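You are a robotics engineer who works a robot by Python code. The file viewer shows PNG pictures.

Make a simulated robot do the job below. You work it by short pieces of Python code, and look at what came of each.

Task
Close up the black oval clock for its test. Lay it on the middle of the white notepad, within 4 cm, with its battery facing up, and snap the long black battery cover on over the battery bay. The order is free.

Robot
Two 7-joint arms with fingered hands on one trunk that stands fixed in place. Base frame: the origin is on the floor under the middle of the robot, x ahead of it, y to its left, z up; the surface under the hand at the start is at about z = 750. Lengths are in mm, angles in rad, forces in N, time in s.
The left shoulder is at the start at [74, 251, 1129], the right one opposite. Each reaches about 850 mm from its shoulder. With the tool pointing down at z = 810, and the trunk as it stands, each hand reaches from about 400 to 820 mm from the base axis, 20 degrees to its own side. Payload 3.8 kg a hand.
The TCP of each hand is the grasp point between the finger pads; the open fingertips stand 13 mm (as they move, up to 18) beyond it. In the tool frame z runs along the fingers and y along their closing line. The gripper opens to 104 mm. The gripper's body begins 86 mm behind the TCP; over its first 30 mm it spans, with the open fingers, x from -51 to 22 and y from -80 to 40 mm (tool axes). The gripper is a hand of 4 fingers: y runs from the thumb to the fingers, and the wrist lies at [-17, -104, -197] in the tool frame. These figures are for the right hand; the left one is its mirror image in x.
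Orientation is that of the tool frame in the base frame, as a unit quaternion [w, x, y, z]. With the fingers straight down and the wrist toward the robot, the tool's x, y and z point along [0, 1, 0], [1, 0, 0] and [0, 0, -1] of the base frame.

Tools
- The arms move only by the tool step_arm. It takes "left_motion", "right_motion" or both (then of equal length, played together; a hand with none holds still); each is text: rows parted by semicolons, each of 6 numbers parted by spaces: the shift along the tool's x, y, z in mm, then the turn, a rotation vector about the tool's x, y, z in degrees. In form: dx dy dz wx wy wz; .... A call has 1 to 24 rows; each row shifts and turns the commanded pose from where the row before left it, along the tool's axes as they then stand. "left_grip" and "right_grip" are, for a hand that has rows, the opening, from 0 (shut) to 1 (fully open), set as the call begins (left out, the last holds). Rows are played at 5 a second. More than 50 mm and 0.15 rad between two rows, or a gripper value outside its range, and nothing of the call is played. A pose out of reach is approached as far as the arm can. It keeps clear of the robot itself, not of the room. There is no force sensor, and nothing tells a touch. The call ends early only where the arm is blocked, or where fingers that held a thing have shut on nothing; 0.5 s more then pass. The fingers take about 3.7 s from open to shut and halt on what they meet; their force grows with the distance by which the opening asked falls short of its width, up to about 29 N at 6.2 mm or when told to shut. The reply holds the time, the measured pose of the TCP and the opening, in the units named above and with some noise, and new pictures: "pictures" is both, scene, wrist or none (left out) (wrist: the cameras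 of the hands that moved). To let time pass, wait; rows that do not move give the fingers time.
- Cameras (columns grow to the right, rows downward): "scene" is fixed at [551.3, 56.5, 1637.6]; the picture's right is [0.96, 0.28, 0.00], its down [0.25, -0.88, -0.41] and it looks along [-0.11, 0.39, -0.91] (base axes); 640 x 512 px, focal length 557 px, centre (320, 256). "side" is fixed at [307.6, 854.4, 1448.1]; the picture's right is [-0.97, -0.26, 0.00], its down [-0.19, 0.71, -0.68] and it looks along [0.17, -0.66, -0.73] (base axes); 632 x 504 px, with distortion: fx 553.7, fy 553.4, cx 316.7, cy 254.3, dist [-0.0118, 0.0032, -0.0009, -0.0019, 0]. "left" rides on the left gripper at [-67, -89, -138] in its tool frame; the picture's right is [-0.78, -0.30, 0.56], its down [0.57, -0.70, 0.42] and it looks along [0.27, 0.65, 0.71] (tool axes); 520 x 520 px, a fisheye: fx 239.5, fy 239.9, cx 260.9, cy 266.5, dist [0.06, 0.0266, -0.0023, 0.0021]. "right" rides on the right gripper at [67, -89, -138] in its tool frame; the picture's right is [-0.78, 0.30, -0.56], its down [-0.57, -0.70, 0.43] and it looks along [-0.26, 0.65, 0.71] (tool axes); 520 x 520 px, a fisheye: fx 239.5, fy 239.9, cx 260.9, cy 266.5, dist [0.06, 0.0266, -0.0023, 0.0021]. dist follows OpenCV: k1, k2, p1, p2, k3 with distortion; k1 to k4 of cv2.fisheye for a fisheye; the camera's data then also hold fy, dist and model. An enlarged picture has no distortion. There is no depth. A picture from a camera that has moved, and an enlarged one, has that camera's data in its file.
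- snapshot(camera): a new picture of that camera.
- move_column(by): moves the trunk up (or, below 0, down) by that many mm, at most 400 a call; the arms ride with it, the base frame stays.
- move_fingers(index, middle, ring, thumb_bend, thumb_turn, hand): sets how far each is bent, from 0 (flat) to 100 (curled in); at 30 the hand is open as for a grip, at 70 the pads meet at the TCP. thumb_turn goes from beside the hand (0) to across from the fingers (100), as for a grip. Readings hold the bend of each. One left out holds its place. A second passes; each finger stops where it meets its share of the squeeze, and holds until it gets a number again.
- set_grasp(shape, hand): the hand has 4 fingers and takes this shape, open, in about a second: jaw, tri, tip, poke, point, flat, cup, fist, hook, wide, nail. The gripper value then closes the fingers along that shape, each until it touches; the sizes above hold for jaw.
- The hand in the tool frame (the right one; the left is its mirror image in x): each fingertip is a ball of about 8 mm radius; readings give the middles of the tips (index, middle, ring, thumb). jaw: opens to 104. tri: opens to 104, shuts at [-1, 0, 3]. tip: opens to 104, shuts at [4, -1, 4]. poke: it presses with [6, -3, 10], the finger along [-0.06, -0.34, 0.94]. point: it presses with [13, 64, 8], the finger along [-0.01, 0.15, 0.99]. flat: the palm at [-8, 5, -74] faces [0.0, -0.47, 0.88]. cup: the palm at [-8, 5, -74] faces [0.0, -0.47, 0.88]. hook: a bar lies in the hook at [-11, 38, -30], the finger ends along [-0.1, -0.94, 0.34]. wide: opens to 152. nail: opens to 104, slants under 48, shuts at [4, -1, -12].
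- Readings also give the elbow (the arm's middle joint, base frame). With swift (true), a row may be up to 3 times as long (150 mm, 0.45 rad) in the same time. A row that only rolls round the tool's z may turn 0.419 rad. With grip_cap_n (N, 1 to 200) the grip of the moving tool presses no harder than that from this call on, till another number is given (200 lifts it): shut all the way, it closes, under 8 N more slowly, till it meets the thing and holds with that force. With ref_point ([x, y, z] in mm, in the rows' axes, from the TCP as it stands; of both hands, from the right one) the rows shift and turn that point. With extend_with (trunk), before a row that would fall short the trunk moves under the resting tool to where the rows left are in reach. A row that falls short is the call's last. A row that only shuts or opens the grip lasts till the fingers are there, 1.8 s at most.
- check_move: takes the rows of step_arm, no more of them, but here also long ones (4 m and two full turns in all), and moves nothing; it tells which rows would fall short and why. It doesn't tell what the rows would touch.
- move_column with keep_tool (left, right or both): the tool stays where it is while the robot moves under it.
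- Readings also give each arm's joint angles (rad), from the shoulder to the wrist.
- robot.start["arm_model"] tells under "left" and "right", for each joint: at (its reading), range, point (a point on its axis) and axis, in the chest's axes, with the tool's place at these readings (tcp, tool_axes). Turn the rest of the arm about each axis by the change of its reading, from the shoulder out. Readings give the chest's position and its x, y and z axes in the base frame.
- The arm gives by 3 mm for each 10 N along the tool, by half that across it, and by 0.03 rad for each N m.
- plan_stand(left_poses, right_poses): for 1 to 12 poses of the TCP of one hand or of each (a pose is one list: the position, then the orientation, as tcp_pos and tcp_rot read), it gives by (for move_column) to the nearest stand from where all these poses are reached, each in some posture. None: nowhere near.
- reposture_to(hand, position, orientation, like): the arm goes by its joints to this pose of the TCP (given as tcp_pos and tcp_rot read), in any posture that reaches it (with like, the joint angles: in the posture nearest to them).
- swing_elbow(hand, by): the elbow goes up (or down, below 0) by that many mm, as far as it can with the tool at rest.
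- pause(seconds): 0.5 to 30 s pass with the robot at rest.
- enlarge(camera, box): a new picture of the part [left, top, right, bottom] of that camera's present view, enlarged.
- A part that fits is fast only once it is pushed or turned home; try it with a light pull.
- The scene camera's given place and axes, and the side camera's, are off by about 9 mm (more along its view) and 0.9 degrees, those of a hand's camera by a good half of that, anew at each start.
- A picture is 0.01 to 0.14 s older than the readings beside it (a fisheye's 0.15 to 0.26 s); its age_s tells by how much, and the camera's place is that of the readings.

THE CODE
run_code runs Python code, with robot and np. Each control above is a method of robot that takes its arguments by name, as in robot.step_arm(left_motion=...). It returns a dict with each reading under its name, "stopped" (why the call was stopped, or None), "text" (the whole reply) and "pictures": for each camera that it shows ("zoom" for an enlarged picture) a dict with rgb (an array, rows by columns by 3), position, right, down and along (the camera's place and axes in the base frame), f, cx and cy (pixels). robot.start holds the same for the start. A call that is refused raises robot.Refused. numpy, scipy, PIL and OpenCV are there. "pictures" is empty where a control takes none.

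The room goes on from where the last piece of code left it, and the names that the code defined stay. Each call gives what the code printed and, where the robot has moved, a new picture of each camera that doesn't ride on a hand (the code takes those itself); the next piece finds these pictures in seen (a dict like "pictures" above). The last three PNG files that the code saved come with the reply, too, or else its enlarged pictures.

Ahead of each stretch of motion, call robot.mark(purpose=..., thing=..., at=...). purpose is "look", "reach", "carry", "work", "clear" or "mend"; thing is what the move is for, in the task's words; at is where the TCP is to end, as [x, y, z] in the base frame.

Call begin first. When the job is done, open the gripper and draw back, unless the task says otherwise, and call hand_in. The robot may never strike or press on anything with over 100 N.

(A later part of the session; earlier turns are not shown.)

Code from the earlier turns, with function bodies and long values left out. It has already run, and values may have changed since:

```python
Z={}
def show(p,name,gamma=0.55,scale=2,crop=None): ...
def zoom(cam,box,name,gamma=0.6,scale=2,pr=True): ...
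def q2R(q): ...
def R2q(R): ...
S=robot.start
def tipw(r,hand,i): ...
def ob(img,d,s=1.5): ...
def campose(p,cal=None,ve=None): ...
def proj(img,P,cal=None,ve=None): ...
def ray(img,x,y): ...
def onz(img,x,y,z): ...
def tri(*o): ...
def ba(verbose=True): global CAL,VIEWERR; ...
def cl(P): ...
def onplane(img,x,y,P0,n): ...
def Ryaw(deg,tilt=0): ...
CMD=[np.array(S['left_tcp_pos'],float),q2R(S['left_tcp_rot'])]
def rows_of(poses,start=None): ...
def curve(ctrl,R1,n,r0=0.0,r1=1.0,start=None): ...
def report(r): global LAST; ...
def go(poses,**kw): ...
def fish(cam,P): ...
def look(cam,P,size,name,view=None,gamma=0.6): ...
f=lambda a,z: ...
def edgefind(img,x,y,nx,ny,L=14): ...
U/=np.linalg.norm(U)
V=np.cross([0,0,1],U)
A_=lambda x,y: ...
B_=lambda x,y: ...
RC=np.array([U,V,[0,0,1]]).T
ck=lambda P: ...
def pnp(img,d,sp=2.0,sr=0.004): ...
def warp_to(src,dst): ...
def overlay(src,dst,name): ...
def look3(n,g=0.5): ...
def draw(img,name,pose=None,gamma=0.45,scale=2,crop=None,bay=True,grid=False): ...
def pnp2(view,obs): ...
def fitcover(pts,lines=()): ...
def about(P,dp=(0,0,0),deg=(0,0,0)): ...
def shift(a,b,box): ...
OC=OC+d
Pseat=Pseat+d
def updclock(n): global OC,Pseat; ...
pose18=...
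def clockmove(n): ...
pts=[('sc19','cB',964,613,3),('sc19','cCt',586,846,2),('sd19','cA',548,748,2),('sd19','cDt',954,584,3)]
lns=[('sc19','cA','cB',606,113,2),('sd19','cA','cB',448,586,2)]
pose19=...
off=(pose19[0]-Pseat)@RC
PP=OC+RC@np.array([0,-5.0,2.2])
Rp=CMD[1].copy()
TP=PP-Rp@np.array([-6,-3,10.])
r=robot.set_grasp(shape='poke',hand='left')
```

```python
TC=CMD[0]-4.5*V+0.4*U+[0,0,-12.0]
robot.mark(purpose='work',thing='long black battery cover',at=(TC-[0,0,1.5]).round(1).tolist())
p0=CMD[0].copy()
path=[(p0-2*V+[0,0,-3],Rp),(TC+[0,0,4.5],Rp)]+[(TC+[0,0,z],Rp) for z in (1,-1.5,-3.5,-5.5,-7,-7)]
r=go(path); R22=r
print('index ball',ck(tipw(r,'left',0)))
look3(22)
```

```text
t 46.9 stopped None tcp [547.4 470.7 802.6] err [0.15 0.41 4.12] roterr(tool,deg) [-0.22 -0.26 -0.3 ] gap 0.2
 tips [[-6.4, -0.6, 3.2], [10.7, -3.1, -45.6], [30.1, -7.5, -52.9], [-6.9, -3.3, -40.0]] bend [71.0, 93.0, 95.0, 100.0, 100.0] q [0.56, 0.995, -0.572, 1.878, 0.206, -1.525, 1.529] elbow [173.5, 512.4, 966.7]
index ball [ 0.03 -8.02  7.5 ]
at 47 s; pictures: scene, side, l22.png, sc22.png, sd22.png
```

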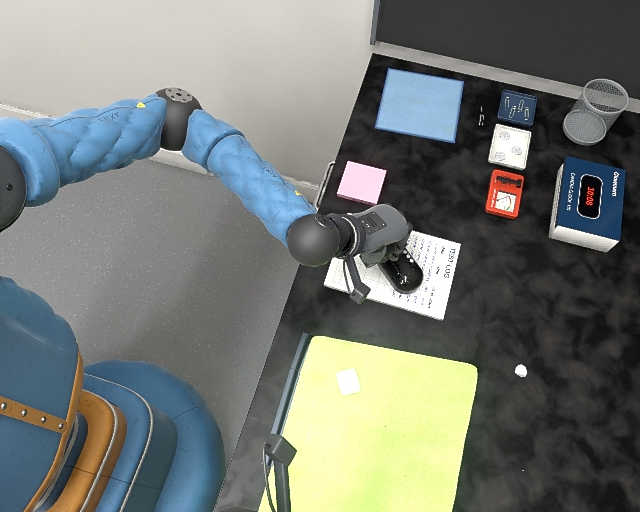

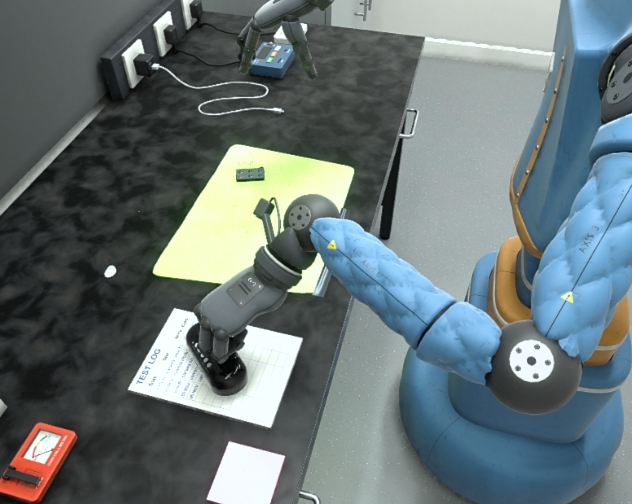

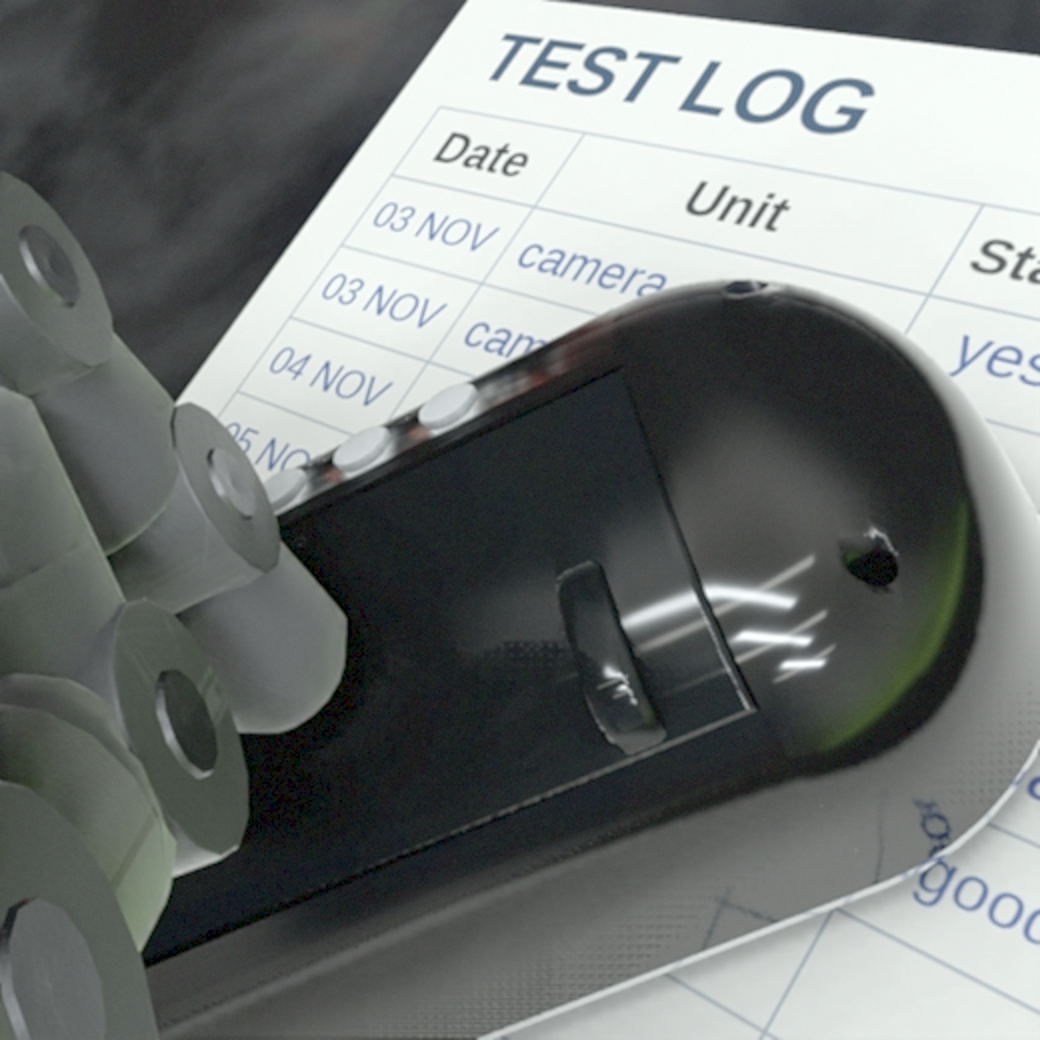

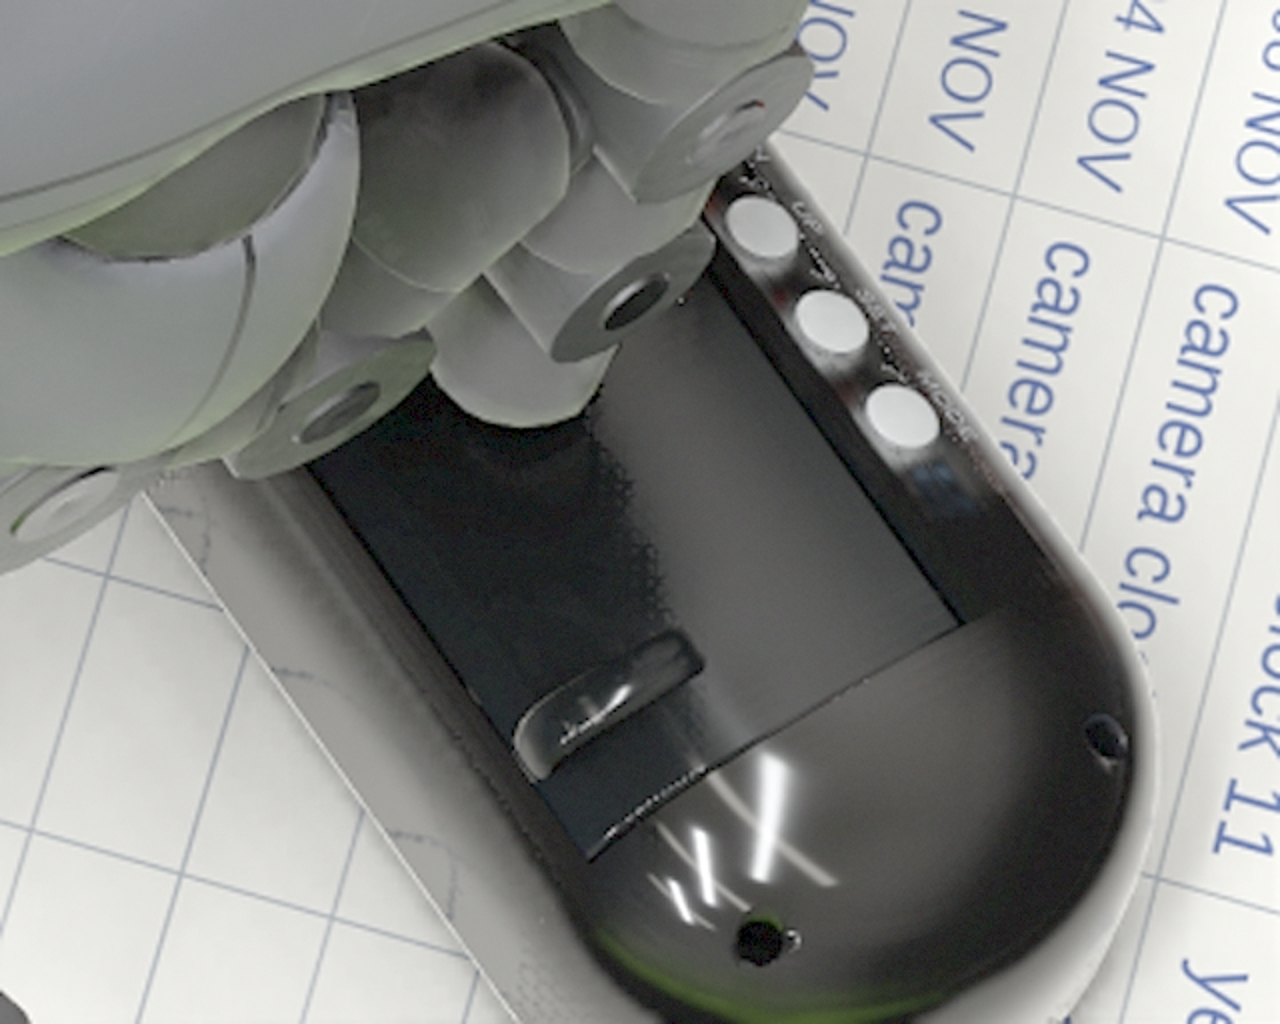

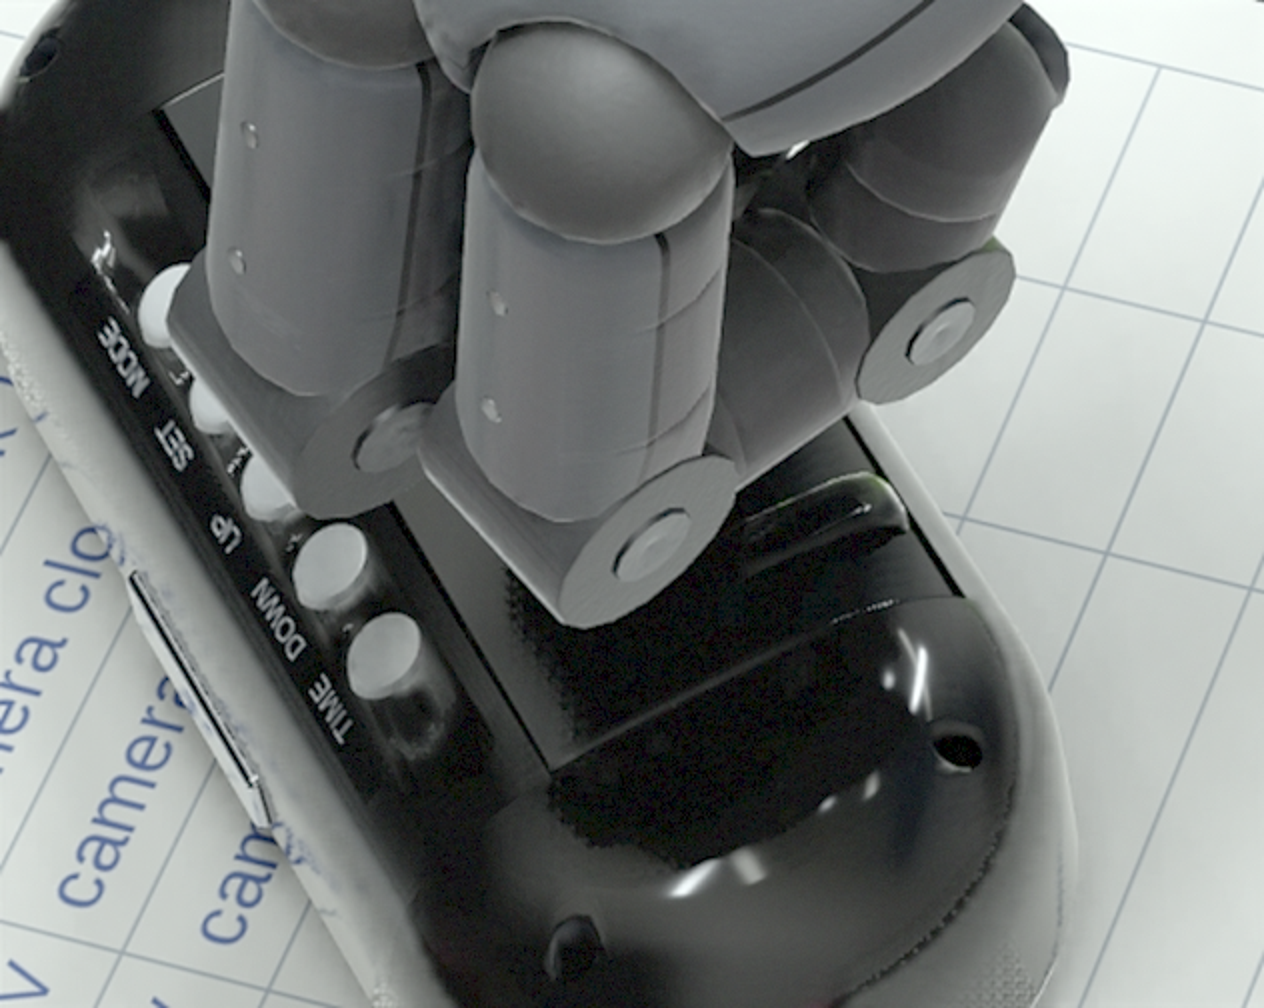

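```python
def covermove(n,ref=21):
    o=[];o2=[]
    for c,box in [('sc',(530,650,660,760)),('sd',(790,462,895,550))]:
        Z['tmp']={'rgb':warp_to(c+str(n),c+str(ref))}
        d=shift(c+str(ref),'tmp',box); x,y=(box[0]+box[2])/2,(box[1]+box[3])/2
        P=onz(c+str(ref),x,y,OC[2]+2); J=np.array([proj(c+str(ref),P+RC[:,i])-proj(c+str(ref),P) for i in range(3)]).T
        o.append(J);o2.append(d)
    s=np.linalg.lstsq(np.vstack(o),np.concatenate(o2),rcond=None);print(n,'cover moved (u,v,z)',s[0],np.concatenate(o2),s[1])
covermove(22)
r=go([(CMD[0]+[0,0,z]+0.3*V,Rp) for z in (-1.5,-3)]); R23=r
print('index ball',ck(tipw(r,'left',0)))
look3(23); covermove(23)
```

```text
22 cover moved (u,v,z) [ 0.04  0.03 -1.28] [-1.52  6.61  1.27  8.8 ] [0.]
t 47.8 stopped None tcp [548.7 471.8 803.3] err [1.25 1.29 7.82] roterr(tool,deg) [-0.63 -0.36 -0.4 ] gap 0.2
 tips [[-6.5, -2.7, 1.5], [10.7, -3.1, -45.6], [30.1, -7.5, -52.9], [-6.9, -3.3, -40.0]] bend [72.0, 93.0, 95.0, 100.0, 100.0] q [0.56, 0.991, -0.572, 1.873, 0.201, -1.522, 1.529] elbow [172.1, 511.5, 965.7]
index ball [ 0.53 -8.69  9.46]
23 cover moved (u,v,z) [ 0.21  0.07 -1.31] [ 0.06  8.22 -0.12  7.67] [0.]
at 48 s; pictures: scene, side, l23.png, sc23.png, sd23.png
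```

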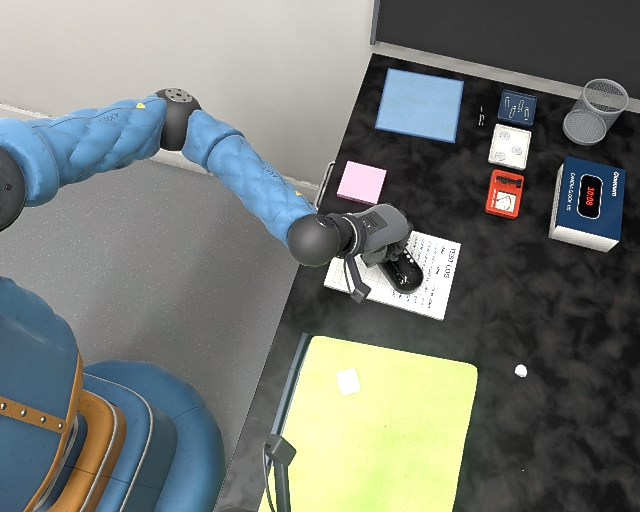

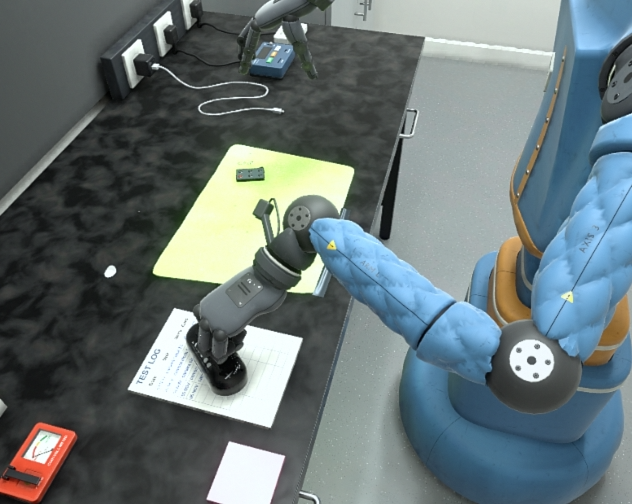

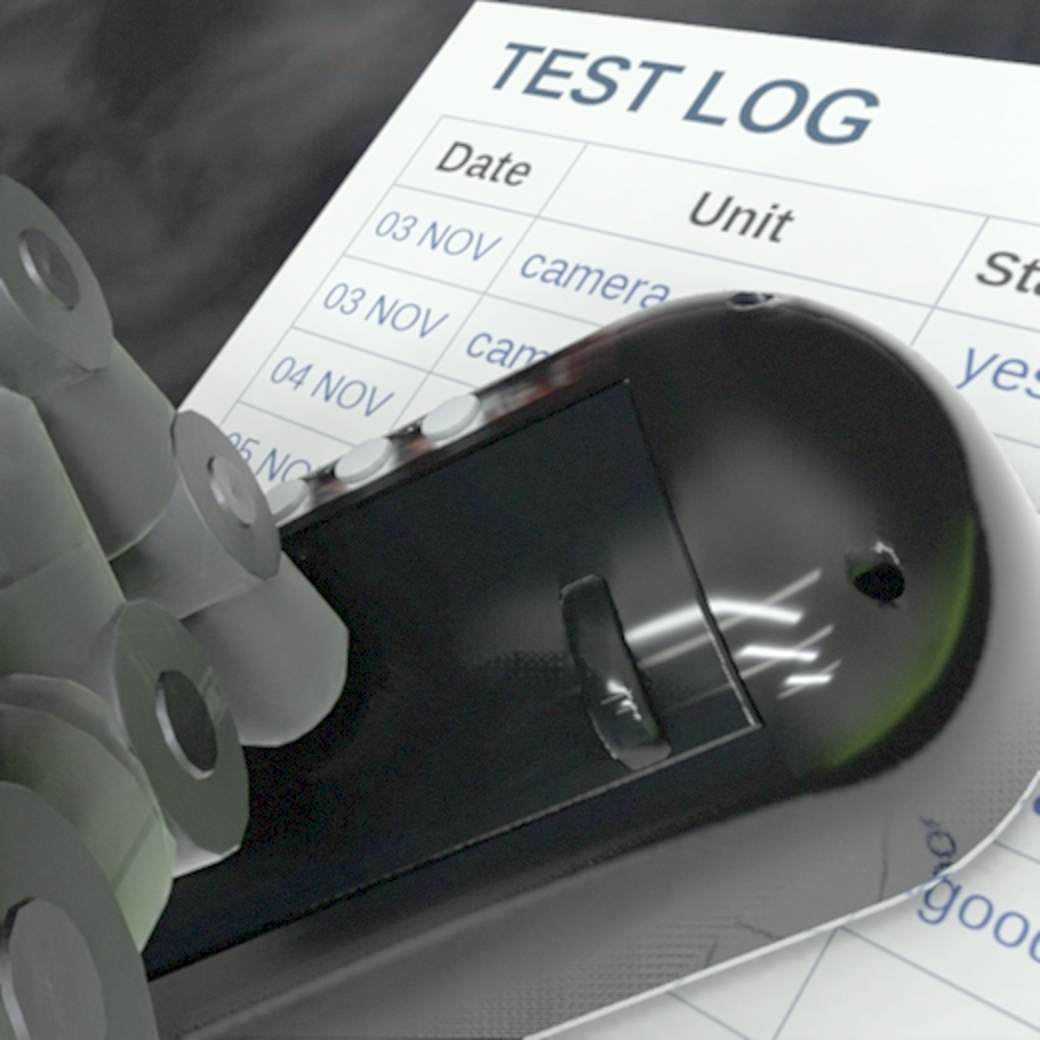

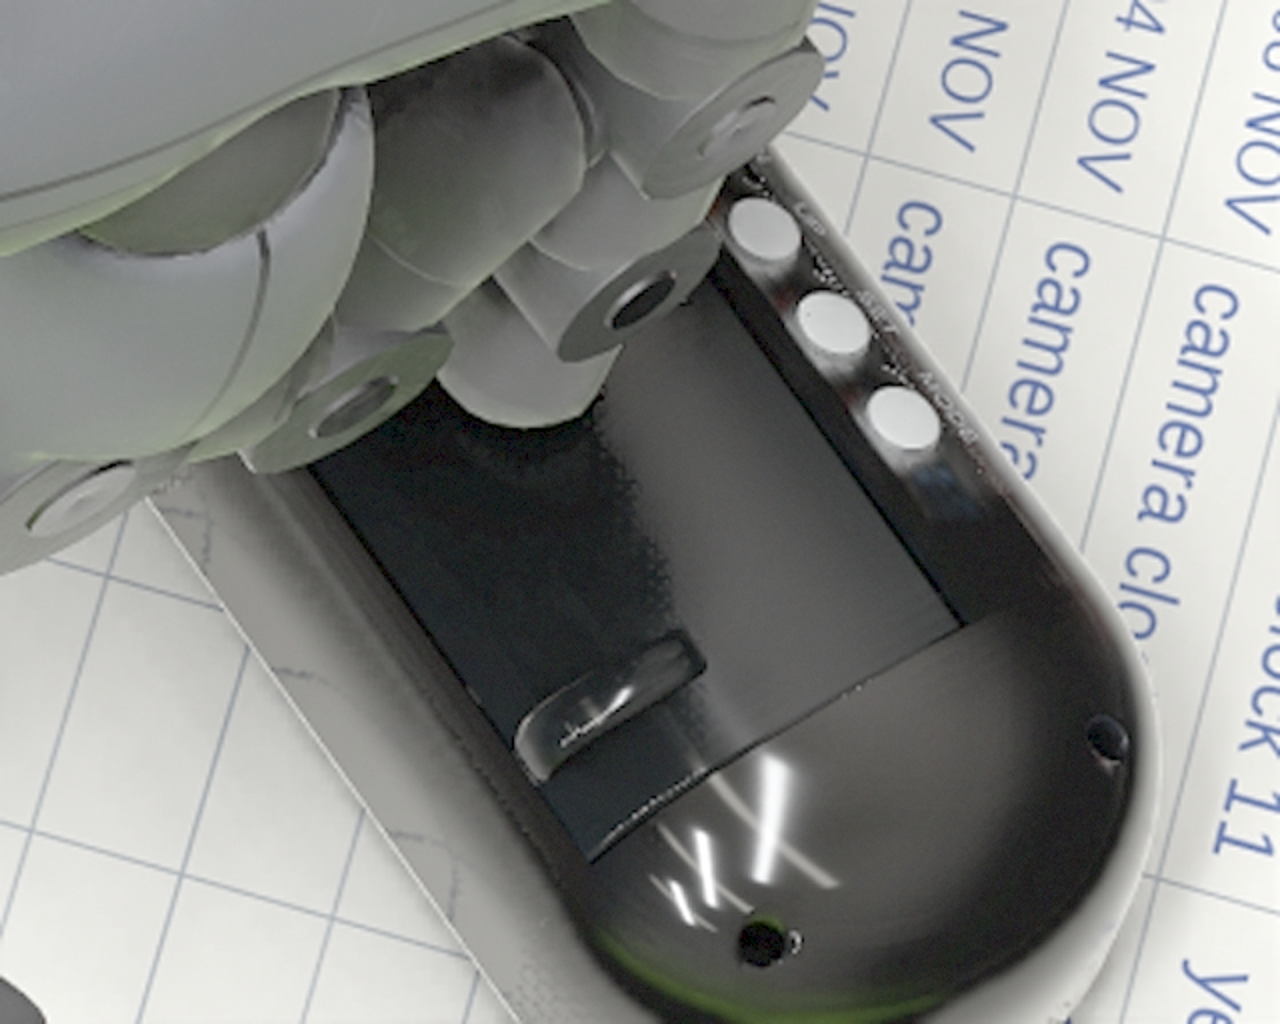

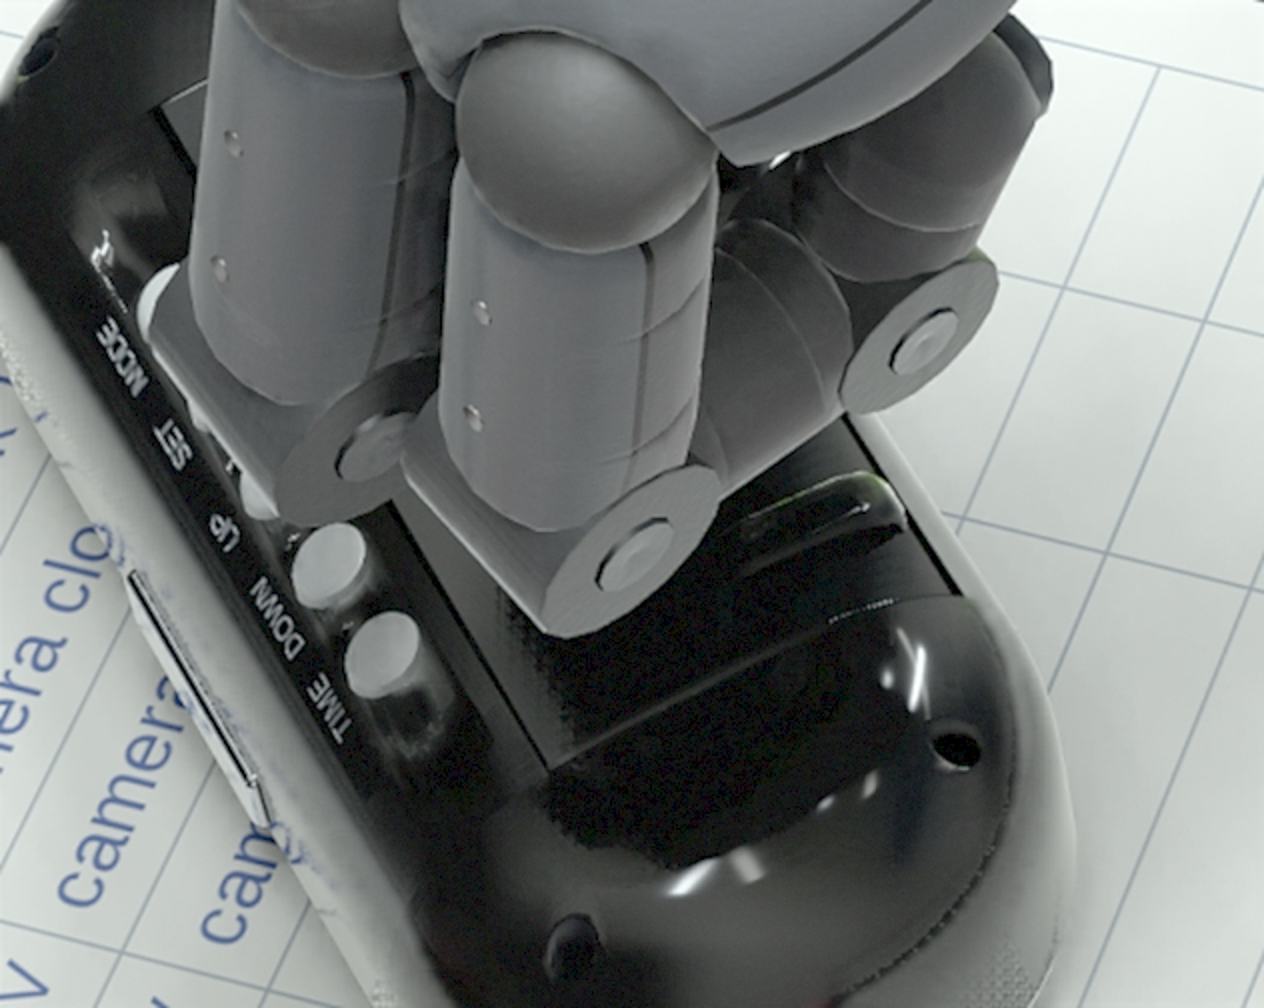

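```python
p0=CMD[0].copy()
robot.mark(purpose='work',thing='long black battery cover',at=(p0-3*V+[0,0,7]).round(1).tolist())
path=[(p0+[0,0,3],Rp),(p0+[0,0,6.5],Rp),(p0+[0,0,6.6]-1.5*V,Rp),(p0+[0,0,6.6]-3*V,Rp),(p0+[0,0,11]-3.5*V,Rp),(p0+[0,0,20]-4*V,Rp),(p0+[0,0,25]-4*V,Rp)]
r=go(path); R24=r
print('index ball',ck(tipw(r,'left',0)))
look3(24); covermove(24); clockmove(21); clockmove(24)
```

```text
t 49.5 stopped None tcp [546.3 469.2 820.6] err [1.54 1.65 0.12] roterr(tool,deg) [ 0.07 -0.12 -0.18] gap 0.2
 tips [[-6.5, -0.7, 3.3], [10.7, -3.1, -45.6], [30.1, -7.5, -52.9], [-6.9, -3.3, -40.0]] bend [71.0, 93.0, 95.0, 100.0, 100.0] q [0.576, 1.005, -0.552, 1.918, 0.237, -1.573, 1.508] elbow [175.3, 513.3, 973.3]
index ball [ 0.34 -9.97 25.37]
24 cover moved (u,v,z) [ 0.61  0.27 -1.22] [ 5.25 10.62 -4.94  4.61] [0.]
sc [18.51 17.98  0.  ] [ 0.68 -0.18  0.  ]
sc [ 49.26 -15.94  -3.  ] [ 0.83 -0.04  0.  ]
sd [-20.5   18.12   0.  ] [ 0.72 -0.34 -0.  ]
sd [-50.98 -16.02  -3.  ] [ 0.67 -0.41  0.  ]
sc [18.51 17.98  0.  ] [1.3  0.11 0.  ]
sc [ 49.26 -15.94  -3.  ] [1.46 0.23 0.  ]
sd [-20.5   18.12   0.  ] [ 1.41 -0.05 -0.  ]
sd [-50.98 -16.02  -3.  ] [ 1.3  -0.12  0.  ]
at 50 s; pictures: scene, side, l24.png, sc24.png, sd24.png
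```

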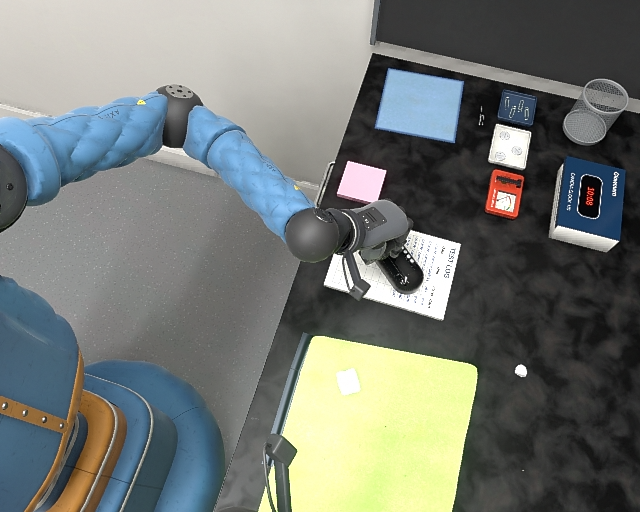

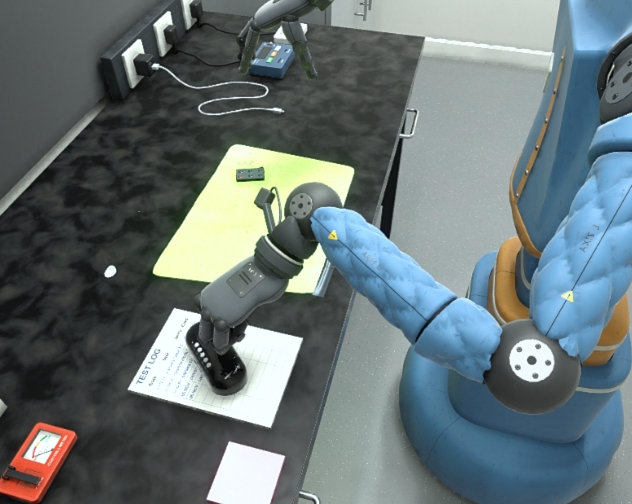

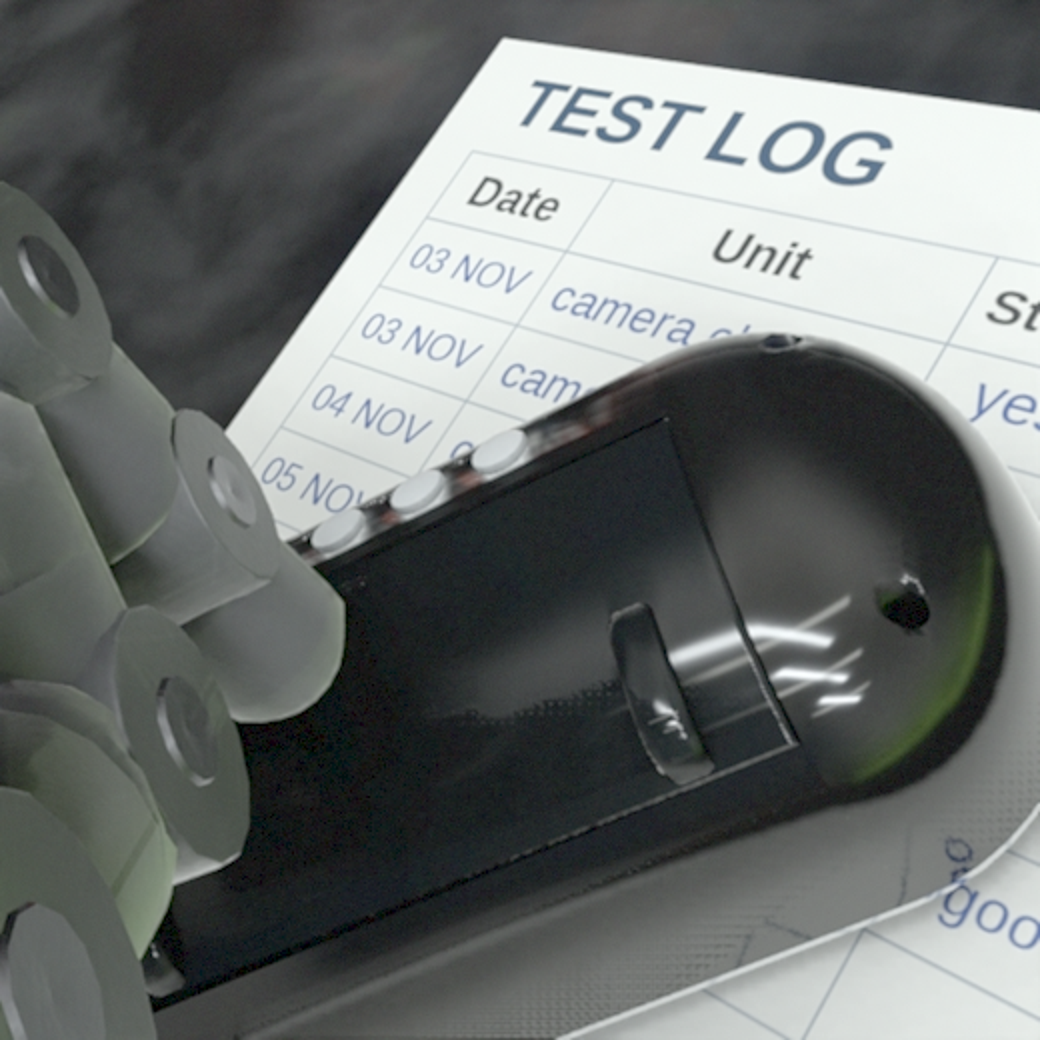

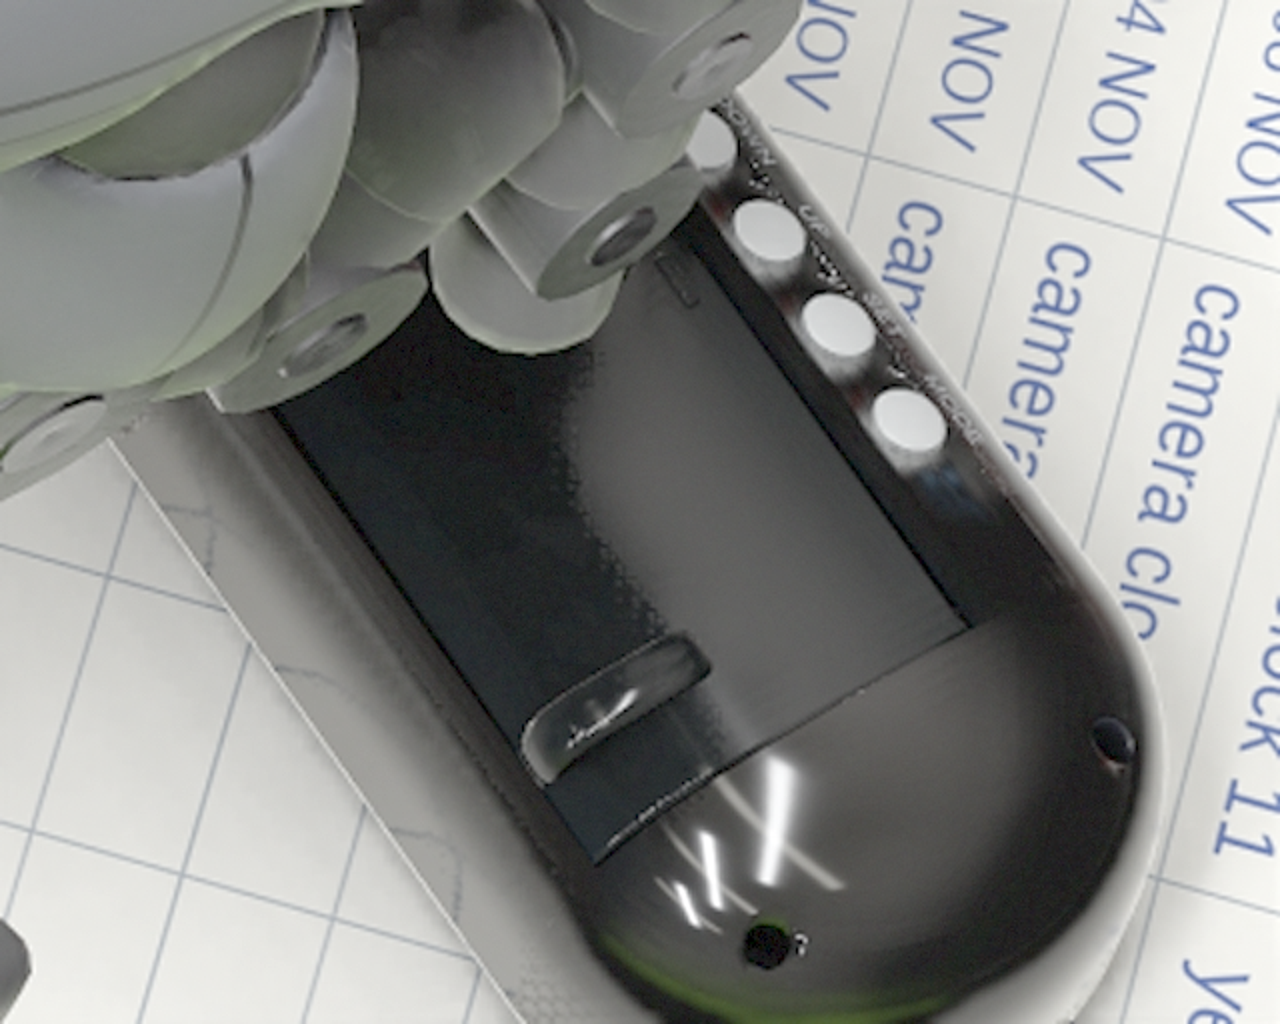

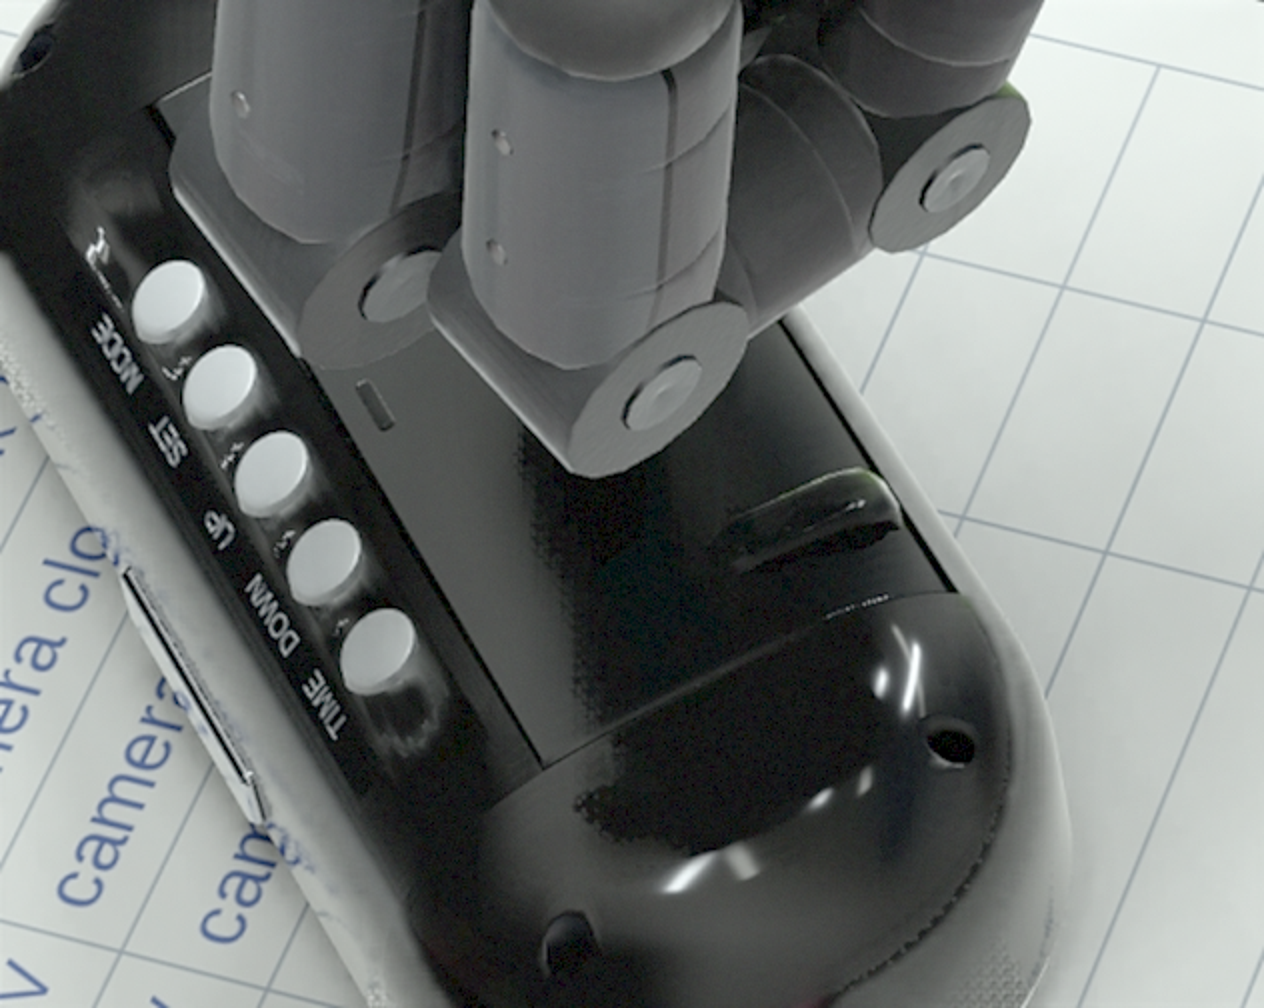

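```python
E=np.array([455.,470.,960.])
robot.mark(purpose='clear',thing='black oval clock',at=E.tolist())
path=curve([CMD[0]+[0,0,90],E],Ryaw(25),12,r0=0.15)
c=robot.check_move(left_motion=rows_of(path))['text'];print(c)
if 'every row is in reach' in c:
    try: r=go(path,left_grip=1.0)
    except robot.Refused as e:
        print('refused',e); r=go(path)
    if r['left_finger_gap']<30:
        r=robot.set_grasp(shape='jaw',hand='left'); report(r)
look('scene',OC,170,'scF',gamma=0.5)
look('side',OC,170,'sdF',gamma=0.5)
a=S['pictures']['scene']['rgb'].mean(2); b=robot.snapshot(camera='scene')['pictures']['scene']['rgb'].mean(2)
show({'rgb':np.dstack([a,b,b])},'diff',1,2)
```

```text
every row is in reach
left fingertips at the last pose, as now bent (base frame): [[459.0, 465.0, 956.0], [448.0, 480.0, 1005.0], [437.0, 495.0, 1012.0], [455.0, 463.0, 999.0]]
t 52.4 stopped None tcp [455.1 471.2 960. ] err [0.1 1.2 0. ] roterr(tool,deg) [-0.1   0.06 -0.  ] gap 0.2
 tips [[-6.5, -0.7, 3.3], [10.7, -3.1, -45.6], [30.1, -7.5, -52.9], [-6.9, -3.3, -40.0]] bend [71.0, 93.0, 95.0, 100.0, 100.0] q [0.501, 1.766, -0.367, 2.196, 1.126, -1.138, 1.148] elbow [83.5, 572.1, 1191.3]
t 53.3 stopped None tcp [455.2 471.3 959.8] err [ 0.2  1.3 -0.2] roterr(tool,deg) [-0. -0. -0.] gap 92.7
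 tips [[-12.6, 56.4, 4.0], [11.3, 52.8, 4.2], [34.8, 50.1, 1.7], [0.0, -57.0, 2.0]] bend [32.0, 35.0, 37.0, 36.0, 98.0] q [0.499, 1.765, -0.367, 2.196, 1.126, -1.138, 1.148] elbow [81.7, 569.8, 1185.3]
at 55 s; pictures: scene, side, scF.png, sdF.png, diff.png
```

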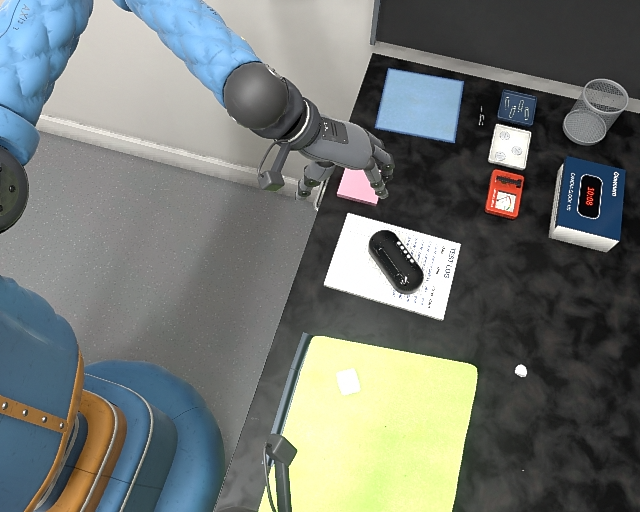

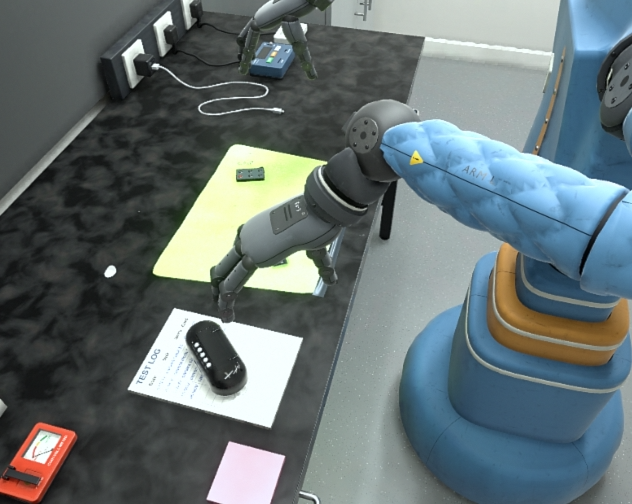

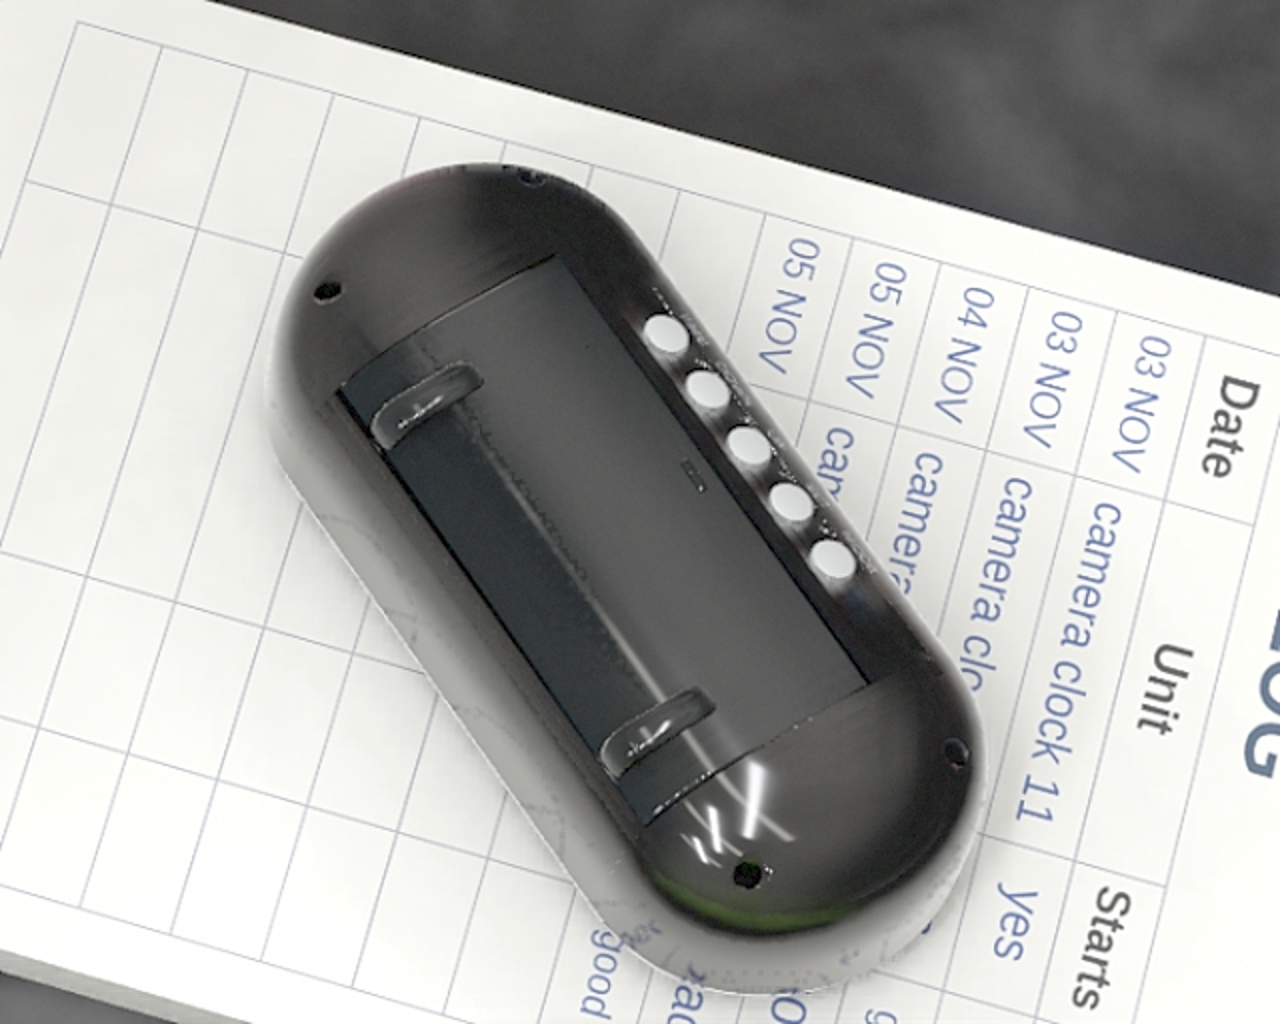

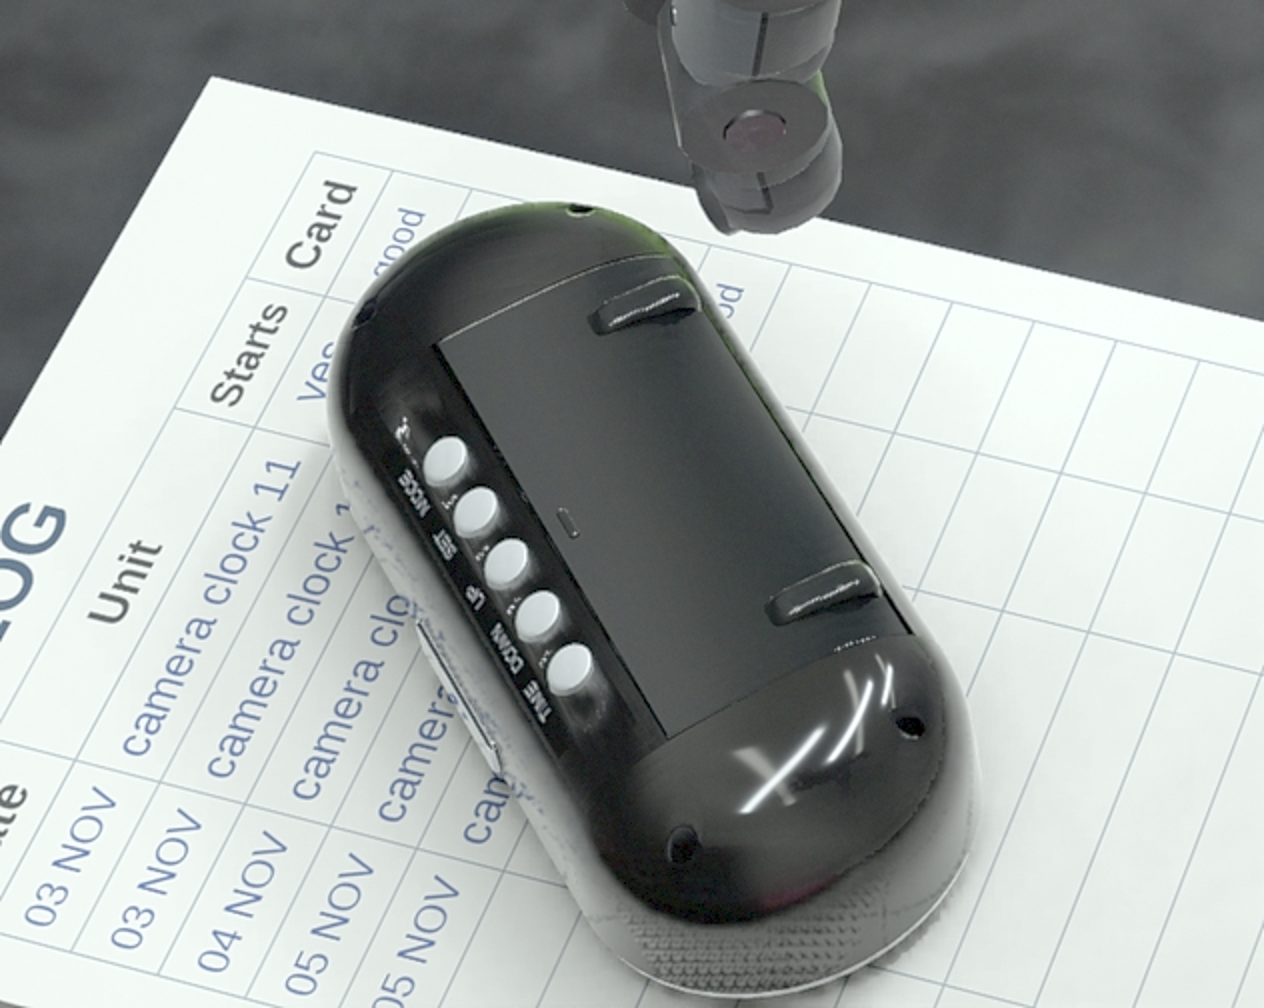

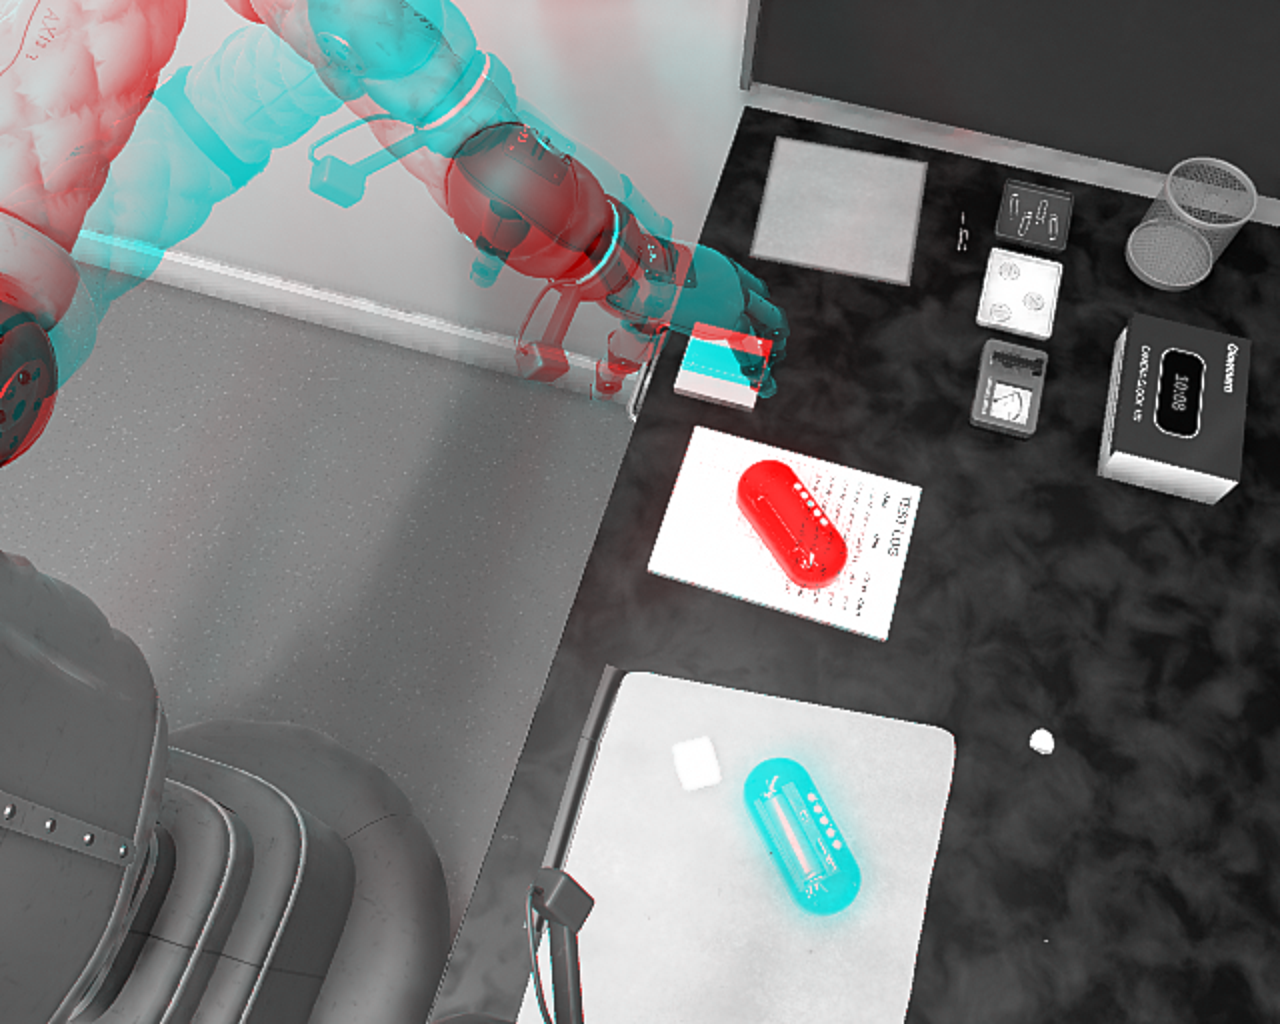

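Request:
hand_in()

```text
Handed in.
```

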